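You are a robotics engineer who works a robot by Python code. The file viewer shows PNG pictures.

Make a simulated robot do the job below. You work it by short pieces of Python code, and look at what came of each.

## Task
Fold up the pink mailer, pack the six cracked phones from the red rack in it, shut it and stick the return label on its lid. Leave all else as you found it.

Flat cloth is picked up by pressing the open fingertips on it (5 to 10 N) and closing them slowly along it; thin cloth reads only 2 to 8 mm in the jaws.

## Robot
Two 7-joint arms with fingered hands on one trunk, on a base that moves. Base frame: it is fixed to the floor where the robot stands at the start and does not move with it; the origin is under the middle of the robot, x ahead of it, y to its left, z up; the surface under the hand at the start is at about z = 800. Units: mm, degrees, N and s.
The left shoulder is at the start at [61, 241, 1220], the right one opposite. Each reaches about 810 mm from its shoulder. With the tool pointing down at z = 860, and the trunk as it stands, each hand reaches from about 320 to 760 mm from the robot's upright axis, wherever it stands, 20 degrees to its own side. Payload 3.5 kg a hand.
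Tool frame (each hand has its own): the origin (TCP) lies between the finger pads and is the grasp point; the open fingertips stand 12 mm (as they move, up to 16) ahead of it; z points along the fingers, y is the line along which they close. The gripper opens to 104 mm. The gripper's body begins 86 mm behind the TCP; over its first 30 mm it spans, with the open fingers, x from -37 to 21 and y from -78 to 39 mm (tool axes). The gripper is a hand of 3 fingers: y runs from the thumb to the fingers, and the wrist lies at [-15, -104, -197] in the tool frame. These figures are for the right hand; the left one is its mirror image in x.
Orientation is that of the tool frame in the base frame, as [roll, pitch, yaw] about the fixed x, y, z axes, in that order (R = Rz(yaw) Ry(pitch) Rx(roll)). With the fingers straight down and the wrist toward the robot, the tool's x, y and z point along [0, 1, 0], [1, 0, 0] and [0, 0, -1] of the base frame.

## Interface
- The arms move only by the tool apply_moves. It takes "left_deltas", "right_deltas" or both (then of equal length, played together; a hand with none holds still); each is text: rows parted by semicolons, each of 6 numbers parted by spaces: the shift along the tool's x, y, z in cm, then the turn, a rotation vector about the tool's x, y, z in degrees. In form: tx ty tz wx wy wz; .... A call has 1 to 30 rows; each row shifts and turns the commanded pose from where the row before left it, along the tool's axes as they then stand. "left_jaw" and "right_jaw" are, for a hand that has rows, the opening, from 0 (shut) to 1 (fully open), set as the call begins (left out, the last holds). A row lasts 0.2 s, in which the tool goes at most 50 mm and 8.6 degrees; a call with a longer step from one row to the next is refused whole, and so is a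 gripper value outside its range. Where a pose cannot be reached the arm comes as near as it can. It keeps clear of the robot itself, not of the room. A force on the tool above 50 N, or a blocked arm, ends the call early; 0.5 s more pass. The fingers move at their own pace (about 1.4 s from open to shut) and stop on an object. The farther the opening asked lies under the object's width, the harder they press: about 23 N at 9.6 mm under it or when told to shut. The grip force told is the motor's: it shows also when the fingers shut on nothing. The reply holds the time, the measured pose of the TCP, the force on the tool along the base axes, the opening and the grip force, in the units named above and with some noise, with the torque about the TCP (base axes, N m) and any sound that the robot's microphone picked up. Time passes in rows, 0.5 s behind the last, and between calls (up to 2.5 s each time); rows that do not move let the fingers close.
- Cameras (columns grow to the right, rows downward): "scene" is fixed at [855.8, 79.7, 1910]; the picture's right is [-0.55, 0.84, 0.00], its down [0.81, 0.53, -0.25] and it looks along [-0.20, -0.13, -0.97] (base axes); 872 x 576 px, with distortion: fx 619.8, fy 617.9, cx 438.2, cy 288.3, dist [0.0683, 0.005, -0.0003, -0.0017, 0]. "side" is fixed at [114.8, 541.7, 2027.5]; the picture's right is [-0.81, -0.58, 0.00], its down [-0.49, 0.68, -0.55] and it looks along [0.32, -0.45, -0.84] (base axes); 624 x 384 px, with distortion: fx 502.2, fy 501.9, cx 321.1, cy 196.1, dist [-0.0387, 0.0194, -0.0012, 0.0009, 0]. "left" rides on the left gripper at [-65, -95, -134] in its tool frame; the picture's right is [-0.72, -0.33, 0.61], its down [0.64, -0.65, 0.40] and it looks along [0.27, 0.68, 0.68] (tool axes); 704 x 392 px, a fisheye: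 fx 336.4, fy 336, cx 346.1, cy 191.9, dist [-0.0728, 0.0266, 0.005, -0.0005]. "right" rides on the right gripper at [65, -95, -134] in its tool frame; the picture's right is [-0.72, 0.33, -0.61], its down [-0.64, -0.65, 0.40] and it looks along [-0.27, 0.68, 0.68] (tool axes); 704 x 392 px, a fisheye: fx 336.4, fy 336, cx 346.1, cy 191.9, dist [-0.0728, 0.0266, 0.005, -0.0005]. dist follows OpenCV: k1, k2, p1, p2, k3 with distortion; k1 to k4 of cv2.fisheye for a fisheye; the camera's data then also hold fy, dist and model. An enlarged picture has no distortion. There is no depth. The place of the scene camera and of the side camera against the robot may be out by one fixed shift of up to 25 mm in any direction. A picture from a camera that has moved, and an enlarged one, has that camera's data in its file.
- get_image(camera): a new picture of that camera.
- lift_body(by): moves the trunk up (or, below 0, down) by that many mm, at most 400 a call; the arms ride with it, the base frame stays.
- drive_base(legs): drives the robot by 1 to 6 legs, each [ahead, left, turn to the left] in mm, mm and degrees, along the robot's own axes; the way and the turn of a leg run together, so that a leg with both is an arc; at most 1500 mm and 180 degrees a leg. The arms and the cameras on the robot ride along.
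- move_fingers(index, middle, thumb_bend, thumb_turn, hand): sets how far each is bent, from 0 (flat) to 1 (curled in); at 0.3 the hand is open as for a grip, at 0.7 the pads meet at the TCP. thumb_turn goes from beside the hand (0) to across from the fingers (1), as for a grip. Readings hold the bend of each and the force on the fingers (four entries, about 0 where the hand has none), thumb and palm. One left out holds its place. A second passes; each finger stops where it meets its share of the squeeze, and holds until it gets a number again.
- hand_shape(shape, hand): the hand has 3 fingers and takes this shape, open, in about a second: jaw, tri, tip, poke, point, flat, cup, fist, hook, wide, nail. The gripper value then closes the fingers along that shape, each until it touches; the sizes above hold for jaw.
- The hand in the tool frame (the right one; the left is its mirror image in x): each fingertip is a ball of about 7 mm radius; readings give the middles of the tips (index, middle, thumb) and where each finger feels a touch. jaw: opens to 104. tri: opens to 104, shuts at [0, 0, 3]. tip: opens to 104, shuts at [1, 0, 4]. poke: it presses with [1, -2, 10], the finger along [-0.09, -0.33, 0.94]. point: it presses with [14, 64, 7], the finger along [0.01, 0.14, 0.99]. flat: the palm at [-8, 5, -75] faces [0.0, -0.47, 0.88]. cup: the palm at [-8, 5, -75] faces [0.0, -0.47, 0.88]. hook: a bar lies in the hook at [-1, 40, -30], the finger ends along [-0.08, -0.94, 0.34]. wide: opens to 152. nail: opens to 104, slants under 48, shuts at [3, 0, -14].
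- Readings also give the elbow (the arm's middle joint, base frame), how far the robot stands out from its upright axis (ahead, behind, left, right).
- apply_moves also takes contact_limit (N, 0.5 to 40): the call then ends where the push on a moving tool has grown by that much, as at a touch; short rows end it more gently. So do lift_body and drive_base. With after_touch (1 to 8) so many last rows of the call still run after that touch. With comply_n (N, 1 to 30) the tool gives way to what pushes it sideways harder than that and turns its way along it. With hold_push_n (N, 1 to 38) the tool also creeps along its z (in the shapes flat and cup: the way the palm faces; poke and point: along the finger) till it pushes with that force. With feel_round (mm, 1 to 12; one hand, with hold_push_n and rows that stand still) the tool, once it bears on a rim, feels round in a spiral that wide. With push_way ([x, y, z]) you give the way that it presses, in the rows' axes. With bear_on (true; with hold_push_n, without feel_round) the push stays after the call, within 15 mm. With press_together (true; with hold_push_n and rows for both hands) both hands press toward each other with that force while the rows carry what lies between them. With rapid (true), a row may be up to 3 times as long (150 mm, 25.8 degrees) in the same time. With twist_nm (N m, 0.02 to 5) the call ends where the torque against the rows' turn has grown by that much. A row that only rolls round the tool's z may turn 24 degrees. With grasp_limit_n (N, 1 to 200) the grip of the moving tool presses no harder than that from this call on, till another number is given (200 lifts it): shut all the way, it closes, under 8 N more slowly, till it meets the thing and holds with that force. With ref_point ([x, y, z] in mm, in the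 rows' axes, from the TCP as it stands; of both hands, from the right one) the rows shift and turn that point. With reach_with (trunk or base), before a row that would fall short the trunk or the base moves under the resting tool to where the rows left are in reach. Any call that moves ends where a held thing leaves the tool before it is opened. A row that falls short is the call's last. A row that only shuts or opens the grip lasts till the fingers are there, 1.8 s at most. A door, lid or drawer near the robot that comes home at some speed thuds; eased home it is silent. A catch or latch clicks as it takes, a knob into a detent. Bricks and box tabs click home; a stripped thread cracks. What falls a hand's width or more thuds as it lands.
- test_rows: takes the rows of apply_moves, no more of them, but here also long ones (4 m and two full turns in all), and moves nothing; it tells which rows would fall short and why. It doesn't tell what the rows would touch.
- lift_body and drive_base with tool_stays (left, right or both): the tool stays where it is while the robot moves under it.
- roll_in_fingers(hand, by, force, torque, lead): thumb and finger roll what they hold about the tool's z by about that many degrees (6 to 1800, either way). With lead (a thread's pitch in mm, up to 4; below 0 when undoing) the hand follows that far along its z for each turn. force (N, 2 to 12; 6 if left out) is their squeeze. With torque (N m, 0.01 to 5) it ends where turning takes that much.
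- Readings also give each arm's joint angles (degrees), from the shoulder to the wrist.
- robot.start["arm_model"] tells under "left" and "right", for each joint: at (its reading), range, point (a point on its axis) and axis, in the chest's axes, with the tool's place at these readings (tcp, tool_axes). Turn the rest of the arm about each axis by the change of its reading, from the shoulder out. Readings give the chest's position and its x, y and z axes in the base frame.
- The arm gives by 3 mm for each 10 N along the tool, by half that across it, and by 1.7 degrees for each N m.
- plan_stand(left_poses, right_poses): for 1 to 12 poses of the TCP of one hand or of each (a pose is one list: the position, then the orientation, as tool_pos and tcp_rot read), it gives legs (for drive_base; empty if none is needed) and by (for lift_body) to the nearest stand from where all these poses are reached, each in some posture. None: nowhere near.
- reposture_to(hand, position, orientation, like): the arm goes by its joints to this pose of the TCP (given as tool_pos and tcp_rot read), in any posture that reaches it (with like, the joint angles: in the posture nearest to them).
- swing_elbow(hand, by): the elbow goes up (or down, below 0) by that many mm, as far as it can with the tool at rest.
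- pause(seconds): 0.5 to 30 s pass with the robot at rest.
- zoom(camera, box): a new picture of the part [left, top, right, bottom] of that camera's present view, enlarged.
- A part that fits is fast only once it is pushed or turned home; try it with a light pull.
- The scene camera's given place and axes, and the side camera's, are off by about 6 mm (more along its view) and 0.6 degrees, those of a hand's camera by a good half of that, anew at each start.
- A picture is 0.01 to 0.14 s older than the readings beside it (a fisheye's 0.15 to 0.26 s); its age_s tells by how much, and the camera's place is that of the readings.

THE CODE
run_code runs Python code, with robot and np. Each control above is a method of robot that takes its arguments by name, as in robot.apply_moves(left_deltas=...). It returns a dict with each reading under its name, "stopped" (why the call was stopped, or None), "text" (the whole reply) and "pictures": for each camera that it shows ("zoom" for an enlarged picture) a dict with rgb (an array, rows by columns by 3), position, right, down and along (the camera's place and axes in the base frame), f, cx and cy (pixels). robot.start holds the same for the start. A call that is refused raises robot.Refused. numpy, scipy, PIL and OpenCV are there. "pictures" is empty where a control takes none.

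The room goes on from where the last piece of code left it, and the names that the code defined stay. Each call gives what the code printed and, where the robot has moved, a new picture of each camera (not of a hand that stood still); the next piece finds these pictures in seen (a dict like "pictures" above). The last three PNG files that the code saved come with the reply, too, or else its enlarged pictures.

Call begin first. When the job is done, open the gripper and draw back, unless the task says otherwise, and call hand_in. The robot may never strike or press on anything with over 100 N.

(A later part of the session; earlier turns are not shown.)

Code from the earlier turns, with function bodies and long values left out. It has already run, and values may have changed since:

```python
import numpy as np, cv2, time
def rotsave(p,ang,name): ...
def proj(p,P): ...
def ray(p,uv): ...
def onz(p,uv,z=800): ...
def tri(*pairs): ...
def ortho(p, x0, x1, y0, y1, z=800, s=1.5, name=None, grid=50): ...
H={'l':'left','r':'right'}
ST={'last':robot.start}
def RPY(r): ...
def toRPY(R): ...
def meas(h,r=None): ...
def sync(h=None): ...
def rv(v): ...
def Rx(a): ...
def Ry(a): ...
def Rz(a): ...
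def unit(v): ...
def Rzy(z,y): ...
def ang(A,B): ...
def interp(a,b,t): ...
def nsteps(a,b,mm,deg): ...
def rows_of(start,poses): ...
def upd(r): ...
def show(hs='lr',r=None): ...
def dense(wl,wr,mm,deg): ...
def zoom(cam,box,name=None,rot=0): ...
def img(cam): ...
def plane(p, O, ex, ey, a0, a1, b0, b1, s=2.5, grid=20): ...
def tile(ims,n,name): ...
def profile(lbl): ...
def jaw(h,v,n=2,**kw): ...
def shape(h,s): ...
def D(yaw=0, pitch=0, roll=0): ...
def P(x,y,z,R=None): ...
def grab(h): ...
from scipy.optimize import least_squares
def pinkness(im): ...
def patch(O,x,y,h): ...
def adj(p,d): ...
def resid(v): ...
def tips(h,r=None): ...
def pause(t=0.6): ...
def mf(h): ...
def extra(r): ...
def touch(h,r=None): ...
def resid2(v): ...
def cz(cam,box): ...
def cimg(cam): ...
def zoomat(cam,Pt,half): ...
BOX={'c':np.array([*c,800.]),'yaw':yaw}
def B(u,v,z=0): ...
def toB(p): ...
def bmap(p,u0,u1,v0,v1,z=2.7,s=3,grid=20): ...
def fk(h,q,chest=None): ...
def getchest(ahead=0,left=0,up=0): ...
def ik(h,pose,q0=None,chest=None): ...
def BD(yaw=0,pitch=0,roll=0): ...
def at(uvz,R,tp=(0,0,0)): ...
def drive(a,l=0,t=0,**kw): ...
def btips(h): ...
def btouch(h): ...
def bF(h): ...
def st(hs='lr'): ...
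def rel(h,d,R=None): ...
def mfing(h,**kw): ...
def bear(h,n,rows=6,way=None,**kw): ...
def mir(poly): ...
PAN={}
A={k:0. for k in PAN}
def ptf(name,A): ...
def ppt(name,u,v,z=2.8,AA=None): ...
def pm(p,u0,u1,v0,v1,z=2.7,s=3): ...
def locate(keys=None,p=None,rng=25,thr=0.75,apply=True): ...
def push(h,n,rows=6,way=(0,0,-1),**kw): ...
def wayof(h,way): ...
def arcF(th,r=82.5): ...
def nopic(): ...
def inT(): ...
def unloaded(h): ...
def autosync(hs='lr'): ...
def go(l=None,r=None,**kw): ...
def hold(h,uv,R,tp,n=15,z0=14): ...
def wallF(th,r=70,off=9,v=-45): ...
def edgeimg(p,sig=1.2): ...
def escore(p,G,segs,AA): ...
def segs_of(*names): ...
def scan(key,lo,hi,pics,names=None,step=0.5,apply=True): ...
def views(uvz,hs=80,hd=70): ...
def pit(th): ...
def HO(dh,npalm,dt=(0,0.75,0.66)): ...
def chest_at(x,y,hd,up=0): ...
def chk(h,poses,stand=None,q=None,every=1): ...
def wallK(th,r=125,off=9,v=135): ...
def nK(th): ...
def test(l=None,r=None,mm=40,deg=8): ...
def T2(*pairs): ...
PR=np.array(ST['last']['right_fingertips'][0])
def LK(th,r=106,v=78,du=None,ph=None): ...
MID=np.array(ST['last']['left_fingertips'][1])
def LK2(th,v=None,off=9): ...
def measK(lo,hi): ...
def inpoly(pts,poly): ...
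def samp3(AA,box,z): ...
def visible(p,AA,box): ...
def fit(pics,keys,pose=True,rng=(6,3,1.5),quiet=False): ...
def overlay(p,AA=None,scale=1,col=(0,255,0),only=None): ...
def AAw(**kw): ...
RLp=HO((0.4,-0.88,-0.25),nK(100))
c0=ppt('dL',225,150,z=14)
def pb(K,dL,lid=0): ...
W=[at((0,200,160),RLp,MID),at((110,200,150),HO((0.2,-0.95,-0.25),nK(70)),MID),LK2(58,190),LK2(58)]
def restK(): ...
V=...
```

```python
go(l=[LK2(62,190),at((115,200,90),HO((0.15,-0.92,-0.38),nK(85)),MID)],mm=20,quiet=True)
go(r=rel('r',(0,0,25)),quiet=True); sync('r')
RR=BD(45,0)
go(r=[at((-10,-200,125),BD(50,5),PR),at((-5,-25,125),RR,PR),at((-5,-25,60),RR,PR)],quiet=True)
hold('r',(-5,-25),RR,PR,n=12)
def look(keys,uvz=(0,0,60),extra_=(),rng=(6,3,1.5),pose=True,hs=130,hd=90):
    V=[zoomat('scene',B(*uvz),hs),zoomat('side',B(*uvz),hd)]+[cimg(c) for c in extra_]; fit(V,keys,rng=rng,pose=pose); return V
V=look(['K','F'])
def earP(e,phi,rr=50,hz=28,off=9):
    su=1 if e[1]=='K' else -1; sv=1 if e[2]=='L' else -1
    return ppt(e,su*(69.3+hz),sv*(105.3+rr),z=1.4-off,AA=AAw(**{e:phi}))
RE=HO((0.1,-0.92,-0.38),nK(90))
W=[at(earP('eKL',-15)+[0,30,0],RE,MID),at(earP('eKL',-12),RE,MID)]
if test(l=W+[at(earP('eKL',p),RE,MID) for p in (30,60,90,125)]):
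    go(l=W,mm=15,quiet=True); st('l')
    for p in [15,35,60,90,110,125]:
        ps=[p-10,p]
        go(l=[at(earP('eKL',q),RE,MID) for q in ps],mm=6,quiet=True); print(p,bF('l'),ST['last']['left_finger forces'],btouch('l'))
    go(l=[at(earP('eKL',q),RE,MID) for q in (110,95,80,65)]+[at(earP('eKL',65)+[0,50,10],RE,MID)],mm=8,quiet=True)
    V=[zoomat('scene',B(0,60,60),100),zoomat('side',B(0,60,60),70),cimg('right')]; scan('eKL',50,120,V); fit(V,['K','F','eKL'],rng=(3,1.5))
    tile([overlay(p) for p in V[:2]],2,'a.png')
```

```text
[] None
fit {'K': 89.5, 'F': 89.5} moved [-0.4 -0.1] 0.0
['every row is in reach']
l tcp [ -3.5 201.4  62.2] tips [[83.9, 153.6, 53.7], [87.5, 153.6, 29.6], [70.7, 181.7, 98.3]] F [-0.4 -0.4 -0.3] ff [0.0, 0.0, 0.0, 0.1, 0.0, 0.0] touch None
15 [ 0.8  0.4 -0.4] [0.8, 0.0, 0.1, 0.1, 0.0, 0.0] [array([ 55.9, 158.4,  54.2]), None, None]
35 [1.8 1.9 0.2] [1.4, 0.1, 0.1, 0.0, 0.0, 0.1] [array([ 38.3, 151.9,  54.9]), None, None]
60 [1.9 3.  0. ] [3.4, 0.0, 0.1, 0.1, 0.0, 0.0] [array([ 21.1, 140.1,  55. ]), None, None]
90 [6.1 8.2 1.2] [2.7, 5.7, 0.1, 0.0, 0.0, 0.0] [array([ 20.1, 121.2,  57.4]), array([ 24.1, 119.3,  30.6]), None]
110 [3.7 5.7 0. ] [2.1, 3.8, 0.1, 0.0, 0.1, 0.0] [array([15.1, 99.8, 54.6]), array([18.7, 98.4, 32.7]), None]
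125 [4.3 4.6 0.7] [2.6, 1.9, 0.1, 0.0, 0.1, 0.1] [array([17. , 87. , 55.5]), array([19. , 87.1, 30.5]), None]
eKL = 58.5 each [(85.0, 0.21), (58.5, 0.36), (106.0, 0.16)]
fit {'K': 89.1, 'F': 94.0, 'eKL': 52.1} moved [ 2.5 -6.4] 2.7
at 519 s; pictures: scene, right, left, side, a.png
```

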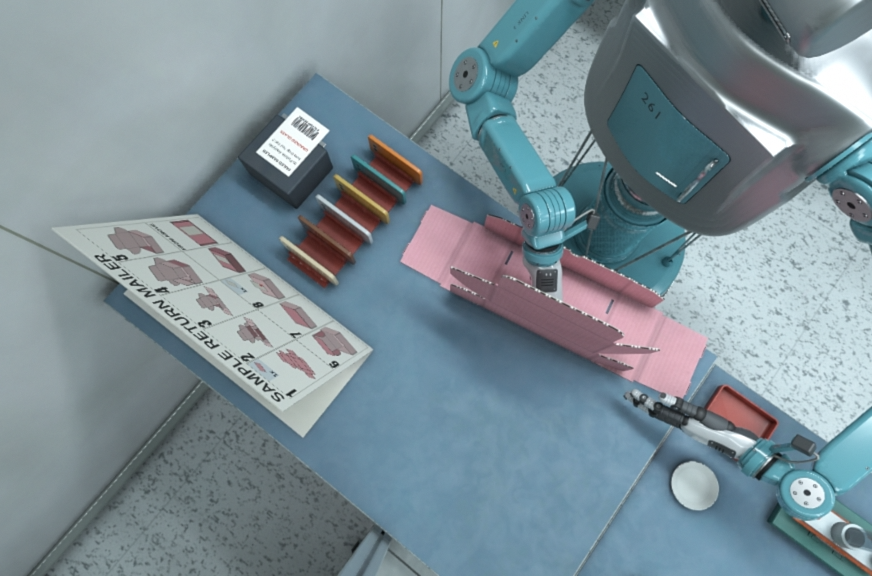

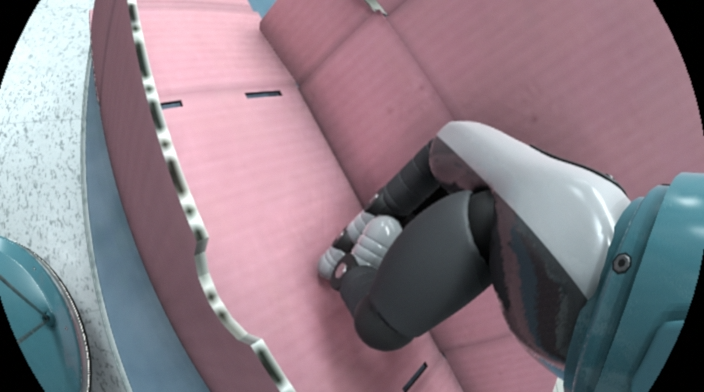

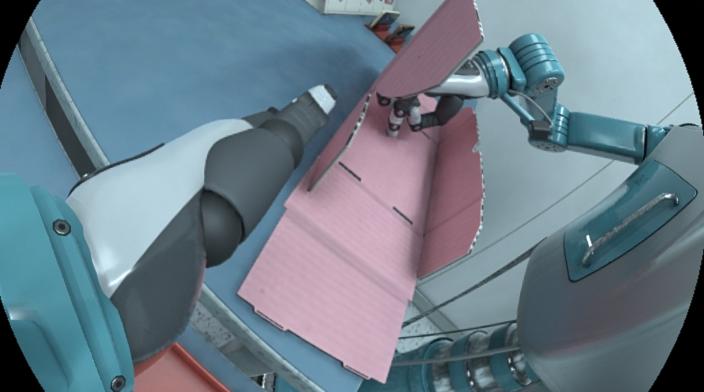

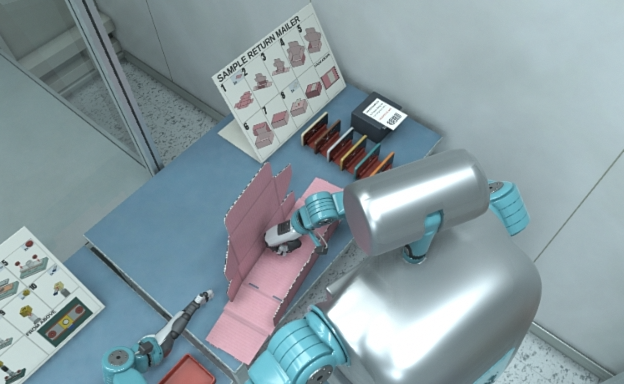

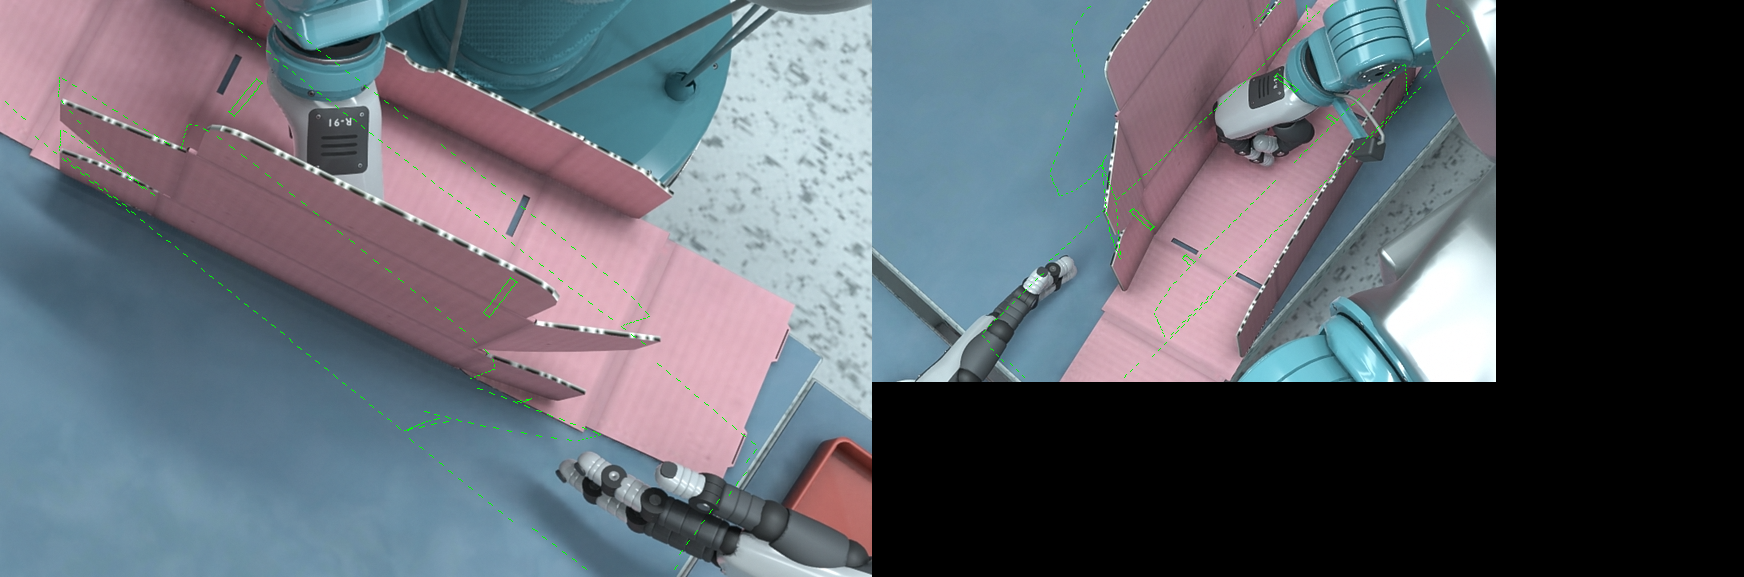

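```python
def setbox(pairs):
    src=np.array([a for a,b in pairs],float); dst=np.array([b[:2] for a,b in pairs]); f=lambda x:((src@Rz(x[2])[:2,:2].T+x[:2])-dst).ravel()
    s_=least_squares(f,[BOX['c'][0],BOX['c'][1],BOX['yaw']]); BOX['c']=np.array([s_.x[0],s_.x[1],800]); BOX['yaw']=s_.x[2]; print(np.round(f(s_.x),1),inT())
setbox([((-36.5,-102),onz(V[0],(230,74),802)),((-36.5,102),onz(V[0],(518,215),802)),((-63,279),onz(V[0],(795,306),802))])
A.update(K=89.5,F=89.5,eKL=10)
V=look(['K','F','eKL','dL','lid'],extra_=['left'],hs=150,hd=100); print(inT()); st('r')
tile([overlay(p) for p in V[:2]],2,'a.png')
```

```text
[-0.  -0.3  0.   0.6  0.  -0.3] (array([-103.5,  -17.6,    0. ]), np.float64(10.19))
fit {'K': 89.5, 'F': 88.8, 'eKL': 6.6, 'dL': 20.0, 'lid': -1.9} moved [ 0.2 -1.2] 0.3
(array([-103. ,  -18.7,    0. ]), np.float64(10.49))
r tcp [ 21.2 -11.6  10.6] tips [[12.1, -12.4, 11.0], [22.7, -21.6, 56.8], [14.9, -8.4, 51.3]] F [2.7 0.8 7.9] ff [8.2, 0.0, 0.0, 0.0, 0.0, 0.0] touch [array([11.4, -9.1,  2.8]), None, None]
at 519 s; pictures: a.png
```

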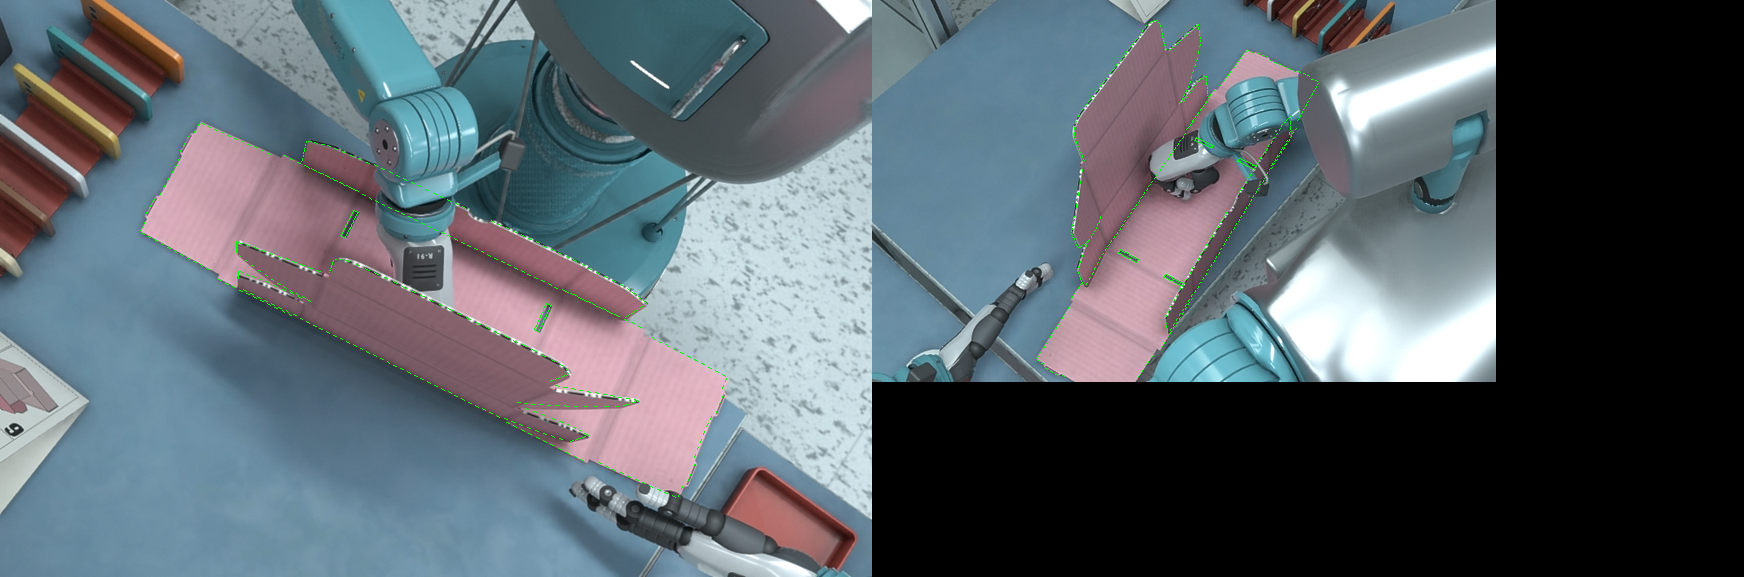

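```python
go(r=rel('r',(0,0,15)),quiet=True); sync('r'); RR=BD(40,0); PR=np.array(ST['last']['right_fingertips'][0]); print(PR)
hold('r',(0,-20),RR,PR,n=20)
V=look(['K'],rng=(3,1.5))
RE=HO((0.1,-0.87,-0.48),nK(62)); MID=np.array(ST['last']['left_fingertips'][1])
print((np.array(ST['last']['left_fingertips'])-MID)@RE.T@Rz(BOX['yaw']))
def EP(e,p,R,tp,hz=13,rr=48): return at(earP(e,p,rr,hz),R,tp)
W=[at(earP('eKL',-15,48,25)+[10,30,0],RE,MID),EP('eKL',-10,RE,MID)]
def sweep(h,poses,labels,fmax=4,mm=5,deg=4):
    for ps,lb in zip(poses,labels):
        r=go(**{h:ps},mm=mm,deg=deg,quiet=True); ff=ST['last'][H[h]+'_finger forces']; t=btouch(h)
        print(lb,bF(h),ff,None if t is None else [None if x is None else x.tolist() for x in t])
        if r['stopped'] or max(np.linalg.norm(bF(h))-1,max(ff))>fmax: print('ABORT'); return False
    return True
if test(l=W+[EP('eKL',p,RE,MID) for p in (30,60,90,125)]):
    go(l=W,mm=12,quiet=True); st('l')
    ph=[10,20,30,40,50,60,75,90]
    sweep('l',[EP('eKL',p,RE,MID) for p in ph],ph,fmax=3.5)
    V=[zoomat('scene',B(30,100,40),70),zoomat('side',B(30,100,40),50)]; tile([overlay(p) for p in V],2,'a.png')
```

```text
[ 1.8 -1.3  2.6]
[] None
fit {'K': 89.5} moved [0.  0.4] -0.15
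[[ 6.2  0.4 24.8]
 [ 0.   0.   0. ]
 [ 7.2 24.5 72.9]]
['every row is in reach']
l tcp [  8.  181.9  86. ] tips [[91.9, 152.5, 41.2], [85.8, 152.0, 16.4], [92.5, 176.7, 89.3]] F [ 0.3 -0.3 -0.5] ff [0.0, 0.1, 0.0, 0.0, 0.1, 0.0] touch None
10 [0.8 0.2 0.1] [0.0, 0.3, 0.0, 0.1, 0.0, 0.0] [None, [63.7, 154.8, 16.0], None]
20 [ 1.3 -0.2 -0.9] [0.0, 0.8, 0.0, 0.0, 0.0, 0.1] [None, [55.8, 152.7, 15.5], None]
30 [1.  0.1 0.3] [0.0, 1.3, 0.1, 0.0, 0.1, 0.0] [None, [50.4, 150.3, 15.5], None]
40 [1.4 0.2 1.3] [0.1, 1.3, 0.0, 0.0, 0.0, 0.1] [None, [40.1, 145.6, 15.3], None]
50 [1.  0.3 0.5] [0.0, 1.5, 0.0, 0.1, 0.0, 0.1] [None, [34.9, 139.4, 16.5], None]
60 [ 1.2  0.8 -0.5] [0.1, 1.3, 0.1, 0.1, 0.0, 0.0] [None, [30.2, 133.9, 15.4], None]
75 [ 0.6  1.  -0.3] [0.0, 1.2, 0.0, 0.1, 0.0, 0.0] [None, [24.0, 123.2, 16.1], None]
90 [1.3 0.6 1.1] [0.4, 0.6, 0.0, 0.0, 0.0, 0.0] [[27.0, 110.6, 40.0], [20.5, 111.2, 15.5], None]
at 534 s; pictures: scene, right, left, side, a.png
```

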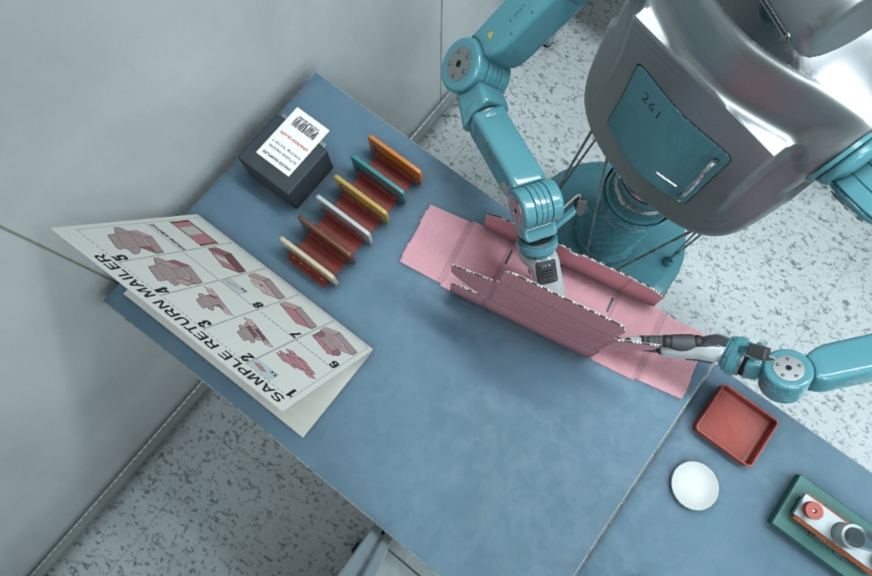

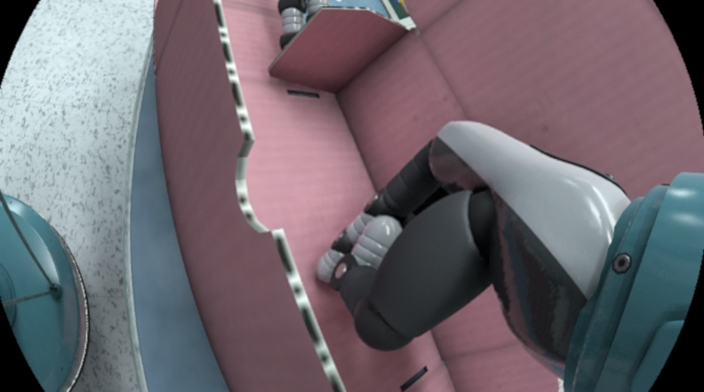

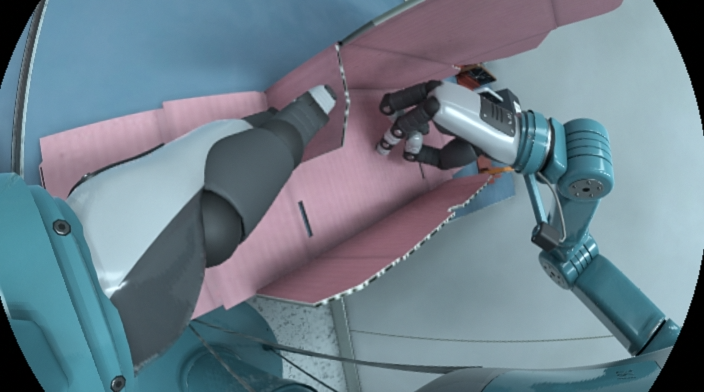

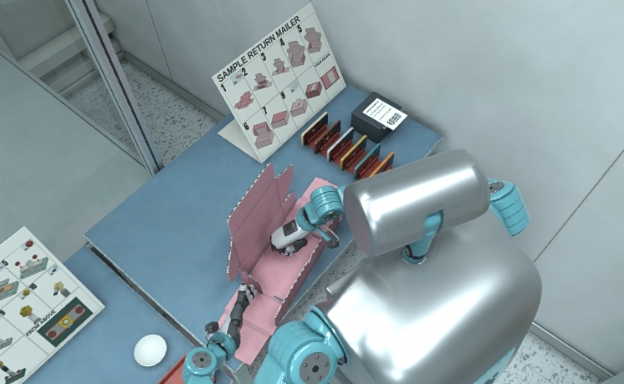

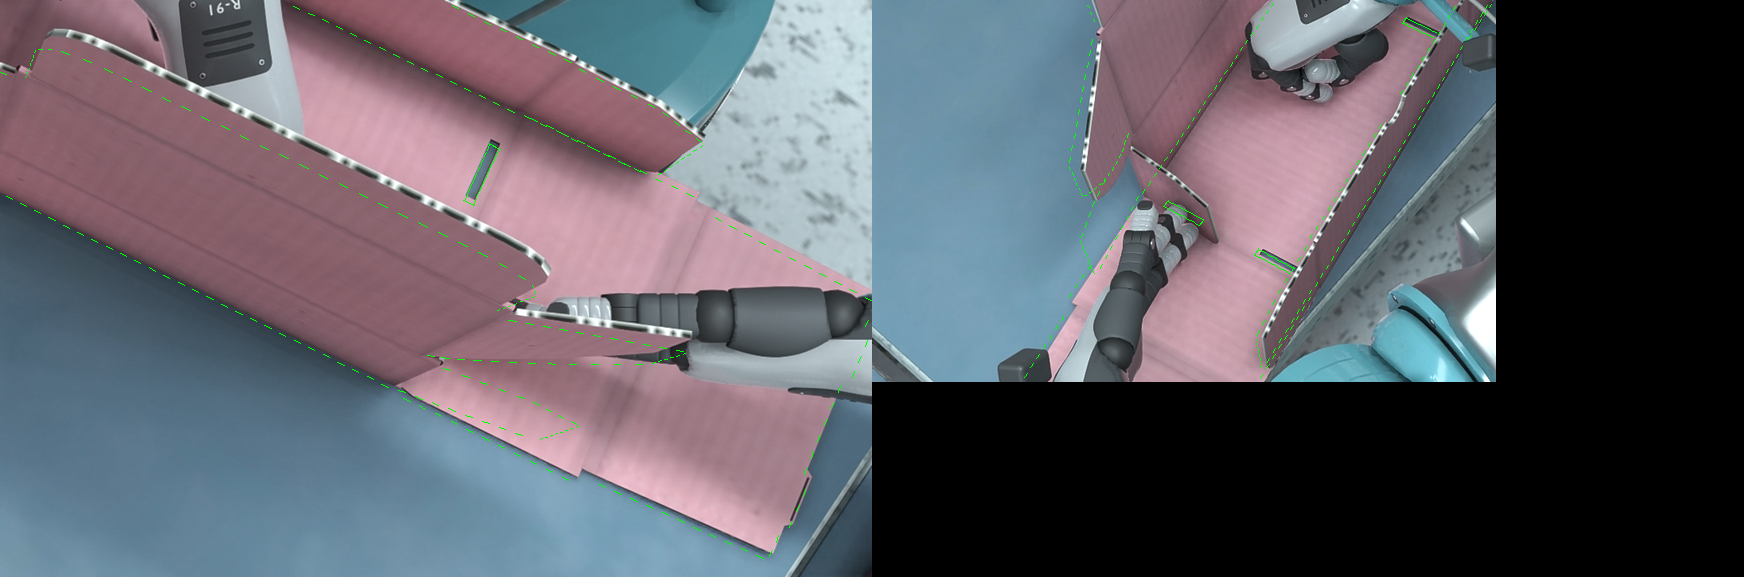

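```python
ph=[100,110,120,128]
sweep('l',[EP('eKL',p,RE,MID) for p in ph],ph,fmax=3.5)
V=[zoomat('side',B(30,80,40),60),cimg('right'),cimg('left')]; scan('eKL',100,150,V[:2])
go(l=[EP('eKL',q,RE,MID) for q in (115,100,85,70)]+[at(earP('eKL',70,48,13)+[0,50,25],RE,MID)],mm=8,quiet=True)
V=[zoomat('side',B(30,80,40),60),cimg('right'),zoomat('scene',B(0,60,60),100)]; scan('eKL',60,120,V[:2]); fit(V,['K','F','eKL'],rng=(3,1.5))
tile([overlay(p) for p in V[:2]],2,'a.png')
```

```text
100 [-0.3  1.2  0. ] [1.5, 0.0, 0.0, 0.0, 0.0, 0.2] [[35.7, 100.3, 38.4], None, None]
110 [-0.3  1.3 -0.3] [1.1, 0.0, 0.1, 0.0, 0.1, 0.0] [[31.0, 90.5, 38.6], None, None]
120 [-0.1  1.1  0.6] [1.6, 0.1, 0.0, 0.0, 0.1, 0.0] [[38.1, 85.2, 37.6], None, None]
128 [-0.3  1.7  0. ] [1.5, 0.0, 0.0, 0.0, 0.0, 0.0] [[40.3, 77.6, 37.9], None, None]
eKL = 133.0 each [(137.0, 0.46), (133.0, 0.47)]
eKL = 81.0 each [(81.0, 0.5), (91.5, 0.44)]
fit {'K': 82.8, 'F': 89.1, 'eKL': 86.6} moved [4.1 2.9] 0.3
at 541 s; pictures: scene, right, left, side, a.png
```

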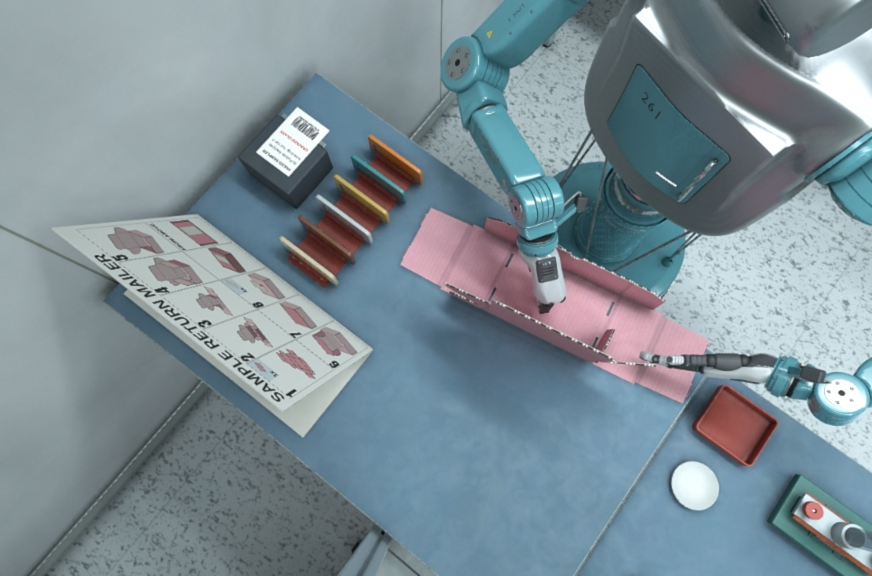

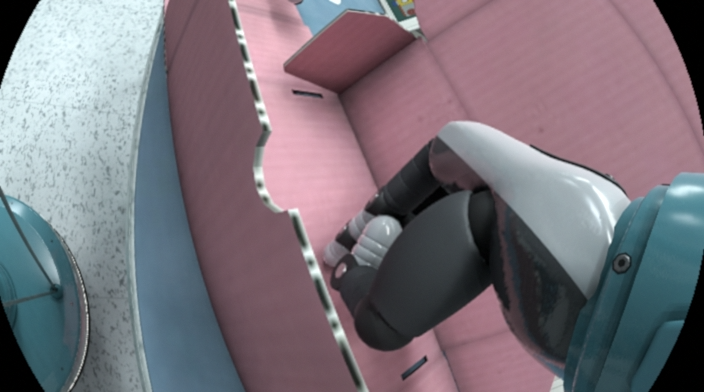

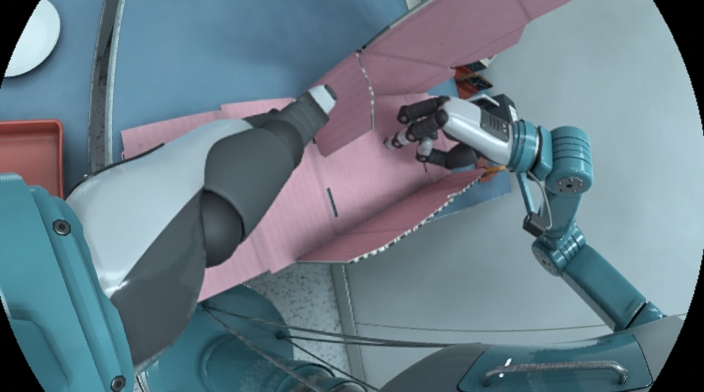

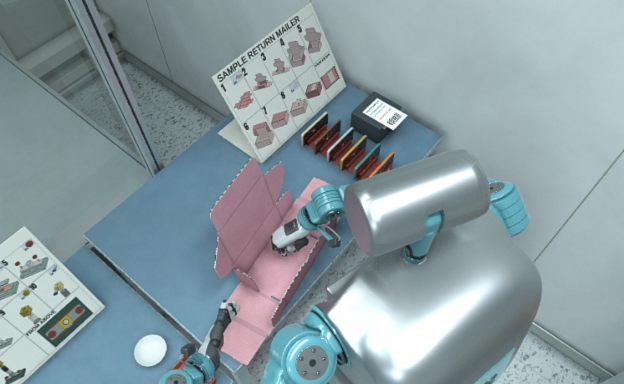

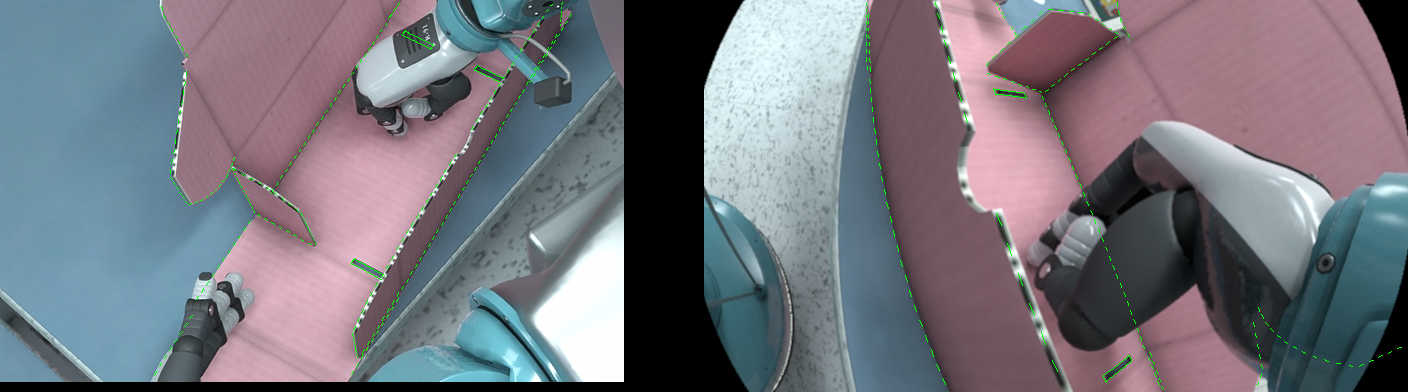

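```python
print(ST['last']['right_fingertips'],ST['last']['right_bend'])
go(r=rel('r',(0,0,20)),quiet=True); sync('r')
go(l=at((0,215,120),HO((0.35,-0.85,-0.4),nK(100)),MID),r=at((-15,-60,130),BD(35,5),PR),quiet=True)
def drive_to(x,y,hd,**kw):
    x0,y0,h0=ST['last']['robot x, y, heading']; d=Rz(-h0)@[x-x0,y-y0,0]; legs=[]
    if np.hypot(d[0],d[1])>4: legs.append([float(d[0]),float(d[1]),0])
    if abs(hd-h0)>0.7: legs.append([0,0,float(hd-h0)])
    r=upd(robot.drive_base(legs=legs,**kw)); sync(); print(r['robot x, y, heading'],r['stopped'],extra(r)); return r
p=B(-425,0); drive_to(p[0],p[1],BOX['yaw'],tool_stays='both'); show(); st()
```

```text
[[0.9, 6.1, 4.4], [-9.4, -3.1, -46.3], [6.0, -2.7, -40.7]] [0.67, 0.93, 1.0, 1.0]
[97.3, 74.1, 6.8] None []
l p [387.4 355.5 933.5] rpy [-167.    60.2   79.2] F [ 0.   0.2 -0.1] w 0.0 gf 0.1 dcmd [0. 0. 0.] 0.0 ff [0.0, 0.0, 0.0, 0.1, 0.1, 0.0] q [-12  61  12 116 120 -68   2]
r p [513.8  60.  931.7] rpy [174.9  -0.2 132. ] F [-0.2  0.  -0.4] w 0.1 gf 0.0 dcmd [0. 0. 0.] 0.0 ff [0.0, 0.0, 0.0, 0.0, 0.0, 0.0] q [ 51  33 -52 137  35 -90  40]
l tcp [-101.5  247.1  133.5] tips [[-7.4, 212.5, 145.7], [0.9, 215.4, 121.7], [-35.7, 234.5, 185.5]] F [ 0.   0.2 -0.1] ff [0.0, 0.0, 0.0, 0.1, 0.1, 0.0] touch None
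r tcp [-11.1 -61.4 131.7] tips [[-12.4, -59.6, 129.4], [-11.5, -73.3, 177.5], [-19.7, -60.2, 172.0]] F [-0.2  0.  -0.4] ff [0.0, 0.0, 0.0, 0.0, 0.0, 0.0] touch None
at 551 s; pictures: scene, right, left, side
```

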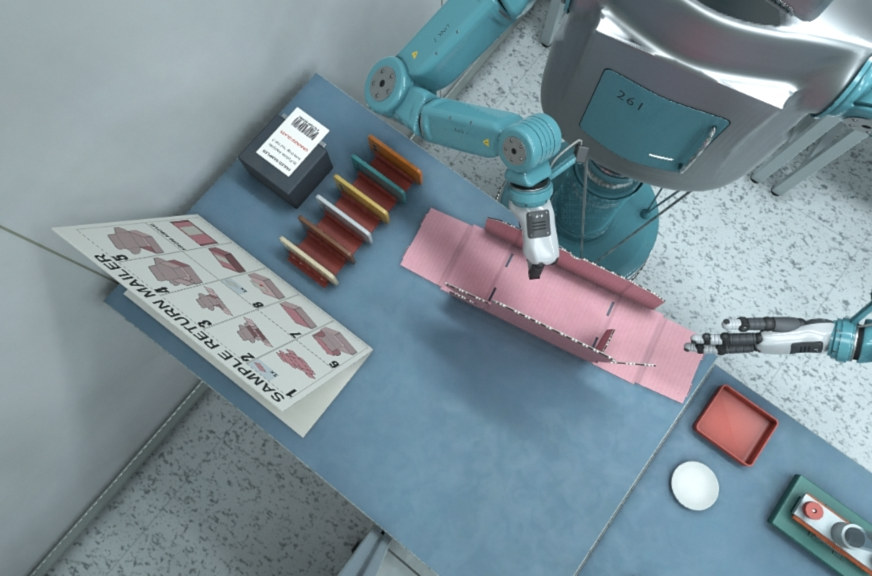

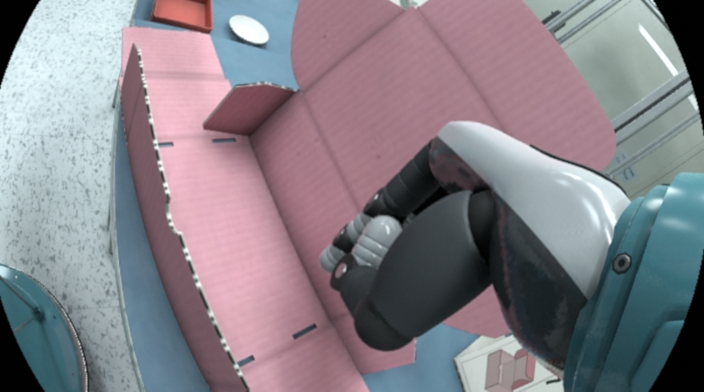

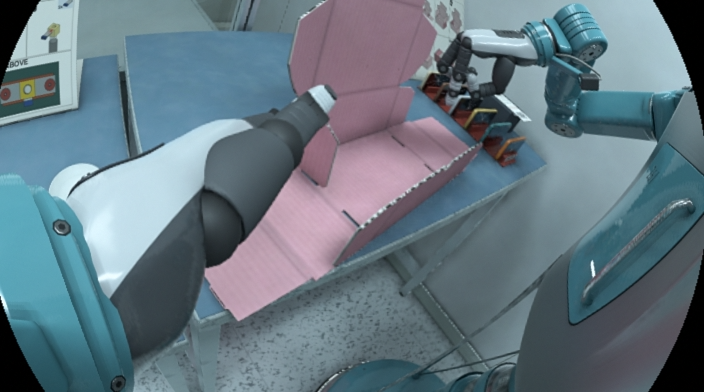

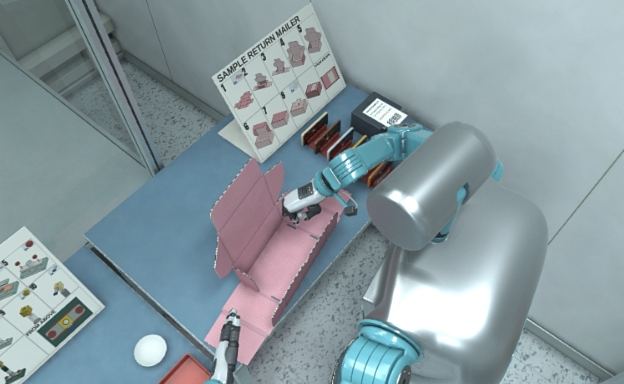

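```python
RR=BD(40,0); PR=np.array(ST['last']['right_fingertips'][0])
go(r=[at((0,-20,120),RR,PR),at((0,-20,50),RR,PR)],quiet=True); hold('r',(0,-20),RR,PR,n=15)
V=look(['K','F'],rng=(3,1.5))
RE=HO((0.25,-0.92,-0.3),nK(102)); MID=np.array(ST['last']['left_fingertips'][1])
print((np.array(ST['last']['left_fingertips'])-MID)@RE.T@Rz(BOX['yaw']))
W=[at(earP('eFL',-15,48,40)+[0,60,40],RE,MID),at(earP('eFL',-15,48,20)+[0,30,0],RE,MID),EP('eFL',-12,RE,MID)]
if test(l=W+[EP('eFL',p,RE,MID) for p in (30,60,90,130)]):
    go(l=W,mm=15,quiet=True); st('l')
    ph=[10,20,30,45,60,75,90,105,120,133]
    if sweep('l',[EP('eFL',p,RE,MID) for p in ph],ph,fmax=3.5):
        go(l=[EP('eFL',q,RE,MID) for q in (115,100,85,70)]+[at(earP('eFL',70,48,13)+[-5,50,25],RE,MID)],mm=8,quiet=True)
        V=[zoomat('side',B(0,80,40),60),cimg('right'),zoomat('scene',B(0,60,60),100)]; scan('eFL',60,120,V); fit(V,['K','F','eFL','eKL'],rng=(4,3,1.5))
        tile([overlay(p) for p in V[::2]],2,'a.png')
```

```text
[] None
fit {'K': 82.8, 'F': 88.8} moved [0. 0.] 0.0
[[ -8.5   0.8  24.2]
 [  0.    0.    0. ]
 [-34.2  30.1  61. ]]
['every row is in reach']
l tcp [-187.7  193.8   19.4] tips [[-97.7, 151.5, 36.5], [-89.2, 150.6, 12.4], [-123.5, 180.8, 73.2]] F [ 1.  -0.7  0.4] ff [0.0, 0.0, 0.0, 0.0, 0.1, 0.0] touch None
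10 [-1.4 -0.6 -0.5] [0.1, 0.7, 0.0, 0.0, 0.0, 0.0] [None, [-64.0, 150.8, 9.2], None]
20 [-1.6  0.8  0.1] [0.1, 1.3, 0.0, 0.1, 0.1, 0.0] [None, [-56.9, 149.3, 7.8], None]
30 [-0.8  1.2 -0.3] [0.0, 1.2, 0.0, 0.0, 0.0, 0.1] [None, [-45.7, 146.8, 17.9], None]
45 [-1.1  0.2 -0.6] [0.0, 1.2, 0.0, 0.1, 0.0, 0.0] [None, [-36.3, 139.9, 17.9], None]
60 [0.2 0.7 0.4] [0.1, 0.9, 0.1, 0.0, 0.0, 0.0] [None, [-29.1, 129.7, 18.2], None]
75 [-0.1  0.5 -0.2] [0.0, 1.0, 0.0, 0.0, 0.0, 0.0] [None, [-20.8, 118.9, 17.9], None]
90 [-0.3 -0.3 -0.5] [0.0, 0.8, 0.0, 0.0, 0.0, 0.0] [None, [-10.1, 109.3, 18.6], None]
105 [1.  0.2 0. ] [0.2, 0.9, 0.0, 0.1, 0.1, 0.1] [None, [-24.6, 96.7, 14.4], None]
120 [-0.2  2.2 -0.1] [1.3, 0.1, 0.1, 0.1, 0.0, 0.1] [[-37.3, 88.1, 37.5], None, None]
133 [-0.   0.7  1.1] [1.7, 0.1, 0.0, 0.1, 0.1, 0.0] [[-42.7, 76.2, 37.6], None, None]
eFL = 91.0 each [(93.0, 0.53), (90.5, 0.31), (91.0, 0.67)]
fit {'K': 82.8, 'F': 85.1, 'eFL': 89.4, 'eKL': 86.2} moved [-1.6 -1.8] -1.05
at 576 s; pictures: scene, right, left, side, a.png
```

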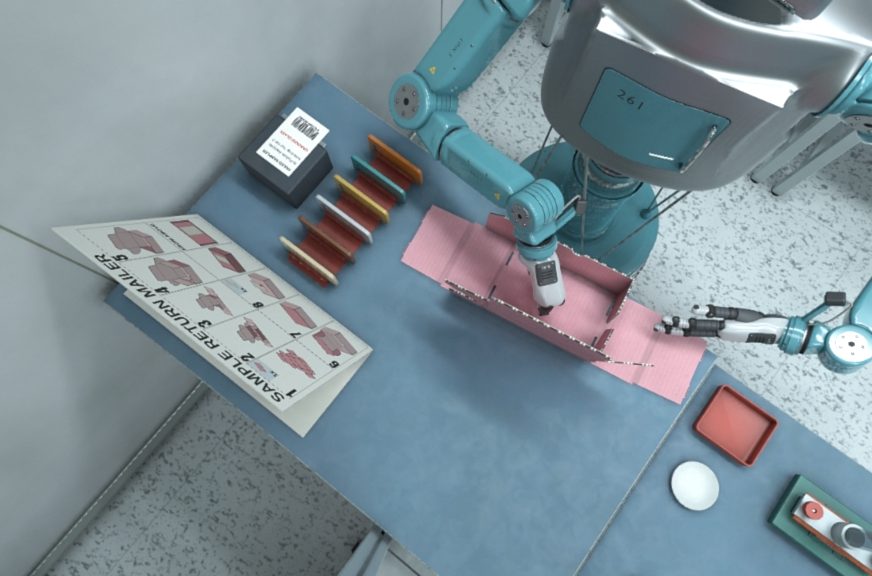

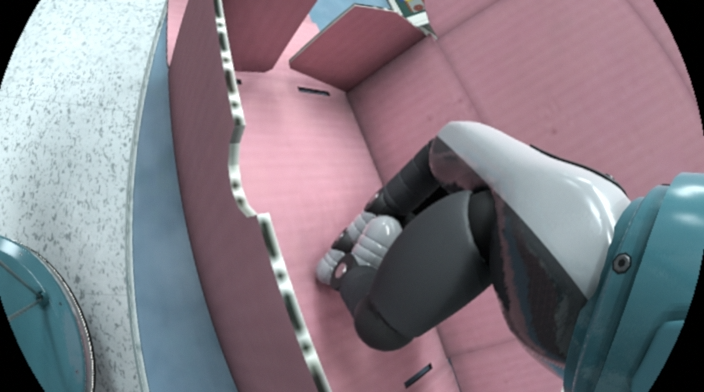

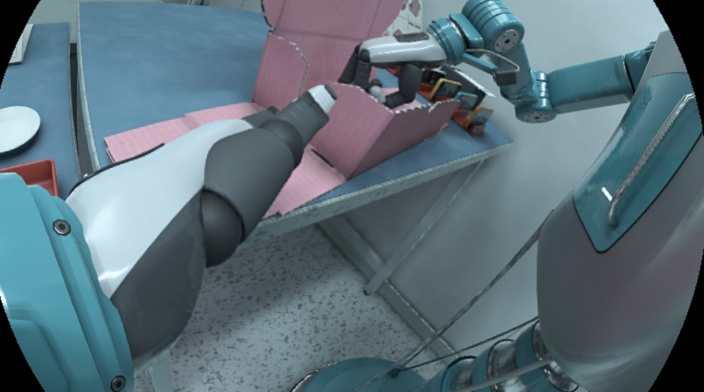

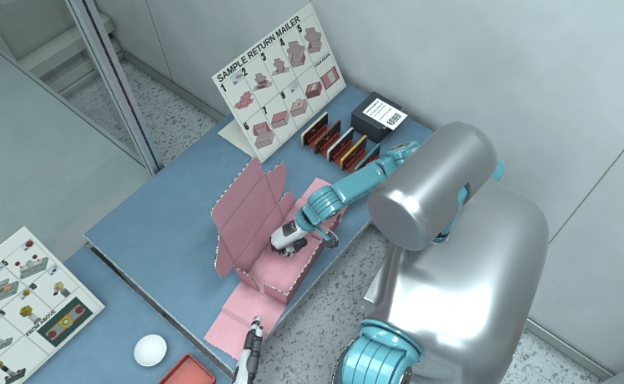

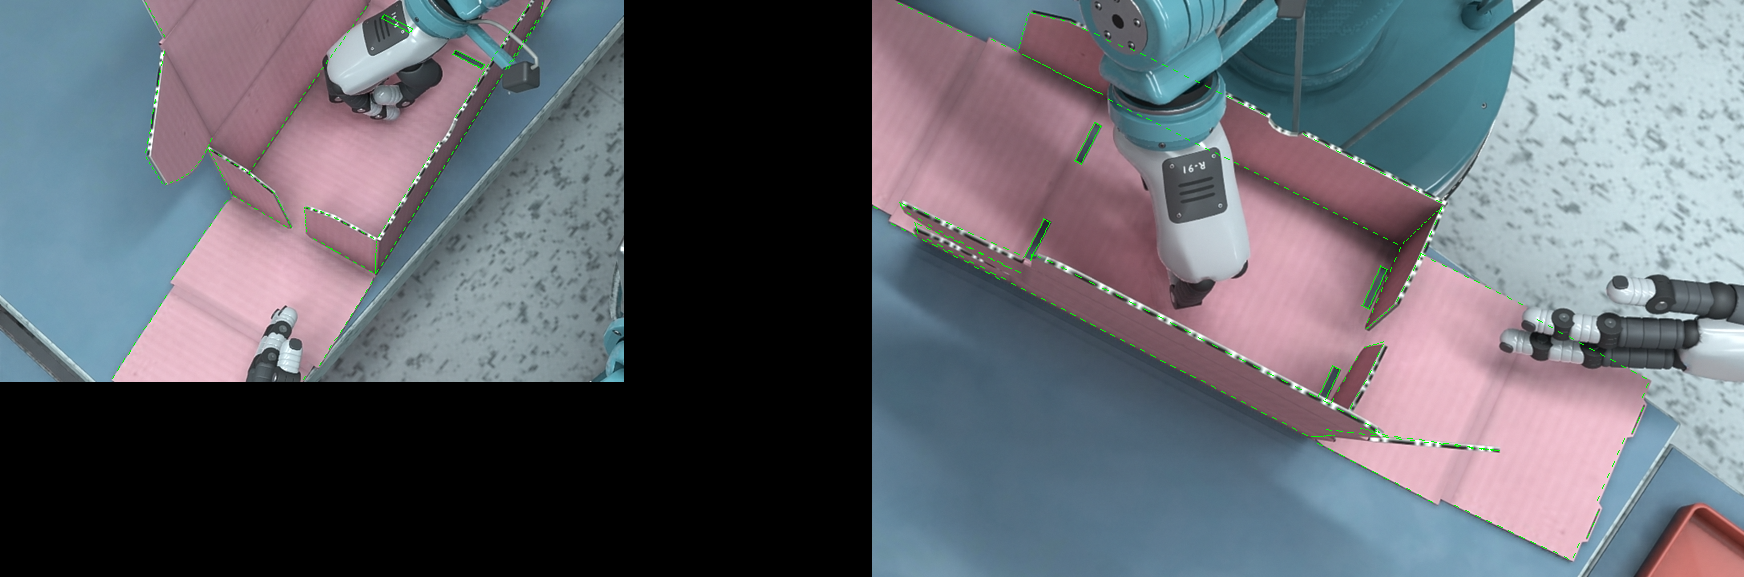

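```python
V=[zoomat('side',B(60,100,120),70),zoomat('scene',B(60,100,120),90),cimg('left'),cimg('right')]; fit(V,['K','lid','dL','F'],rng=(3,1.5))
edge=PAN['dL'][3]; E=np.concatenate([np.linspace(ppt('dL',*a,z=2.8),ppt('dL',*b,z=2.8),8) for a,b in zip(edge[:-1],edge[1:])])
for q in E[::4]:
    r=np.hypot(q[1]-109,q[2]-1.4); print(q,'r %.0f'%r,'gap %.1f'%(q[0]-np.interp(r,[90,170],[66,63])) if r<175 else '')
print(inT()); nopic()
```

```text
fit {'K': 82.8, 'lid': -1.9, 'dL': 20.8, 'F': 84.8} moved [0.4 0.3] 0.0
[78.9 97.  86.6] r 86 gap 12.9
[ 76.8 103.1  87.8] r 87 gap 10.8
[ 75.1 107.8  88.7] r 87 gap 9.1
[ 73.1 114.2  91.7] r 90 gap 7.2
[ 71.7 119.   93.9] r 93 gap 5.8
[ 69.9 125.7  98.8] r 99 gap 4.2
[ 68.5 130.7 102.5] r 103 gap 3.0
[ 67.  137.3 109.1] r 111 gap 1.8
[ 65.9 142.4 114. ] r 117 gap 0.9
[ 64.7 149.3 122.9] r 128 gap 0.1
[ 63.8 154.5 129.6] r 136 gap -0.5
[ 62.8 160.9 139.3] r 147 gap -1.0
[ 62.2 165.7 146.5] r 156 gap -1.4
[ 66.  165.7 170.5] r 178 
[ 68.9 165.7 188.5] r 195 
[ 86.  126.5 200.8] r 200 
(array([-100.4,  -16.4,    0. ]), np.float64(9.59))
at 576 s; pictures: n.png
```

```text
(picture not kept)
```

```python
RLp=HO((0.4,-0.88,-0.25),nK(100))
def pb(K,dL,lid=-2): return at(ppt('dL',225,150,z=10.4,AA=AAw(K=K,dL=dL,lid=lid)),RLp,MID)
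W=[at((-30,200,130),RLp,MID),pb(92,21)]
if test(l=W+[pb(68,15)]):
    go(l=W,mm=20,quiet=True)
    go(l=pb(80,19),mm=6,quiet=True); go(l=pb(69,15,-4),mm=4,quiet=True); print(ST['last']['left_finger forces'],btouch('l'))
    go(l=[pb(90,21),at((-30,220,130),RLp,MID)],mm=10,quiet=True)
    V=[zoomat('side',B(60,0,120),90),zoomat('scene',B(60,0,120),130)]; scan('K',68,88,V,['lid','tuck','dR','eKR']); fit(V,['K','lid','dL','F'],rng=(3,1.5))
nopic()
```

```text
['every row is in reach']
[0.0, 0.3, 0.0, 0.1, 0.1, 0.0] [None, array([115.7, 152.5, 152.2]), None]
K = 73.0 each [(73.0, 0.7), (73.0, 0.52)]
fit {'K': 73.0, 'lid': -1.9, 'dL': 20.8, 'F': 85.1} moved [-0.7  0.1] 0.0
at 588 s; pictures: scene, left, side, n.png
```

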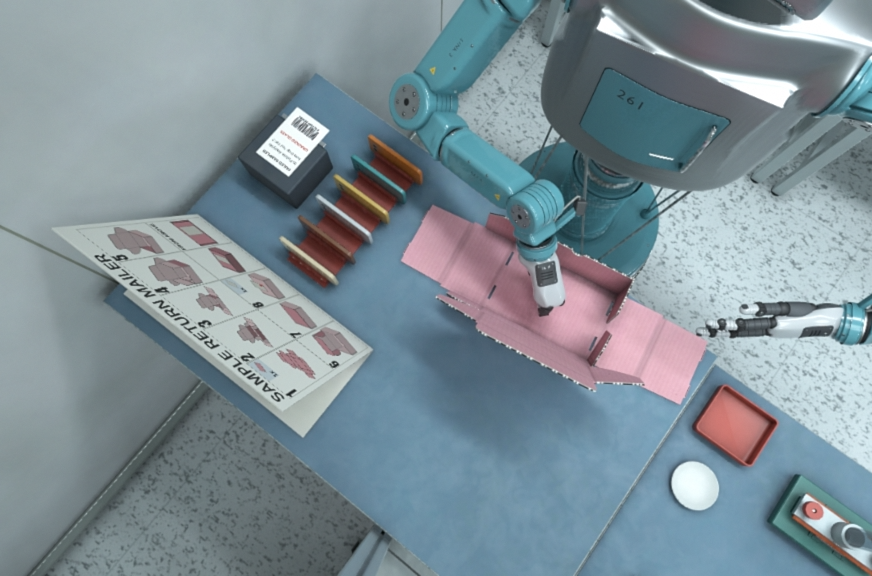

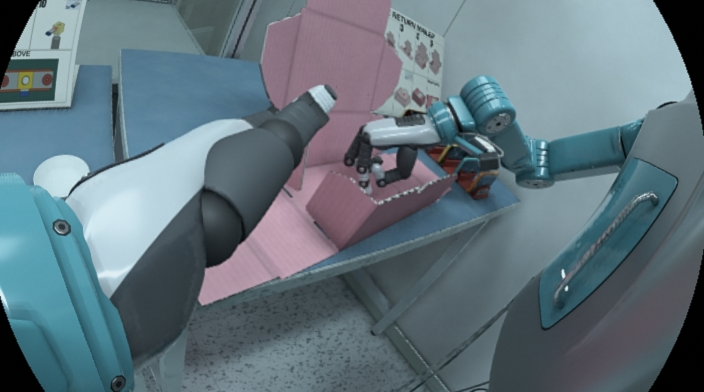

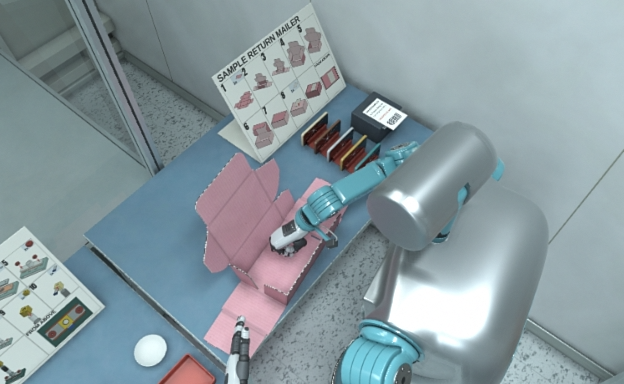

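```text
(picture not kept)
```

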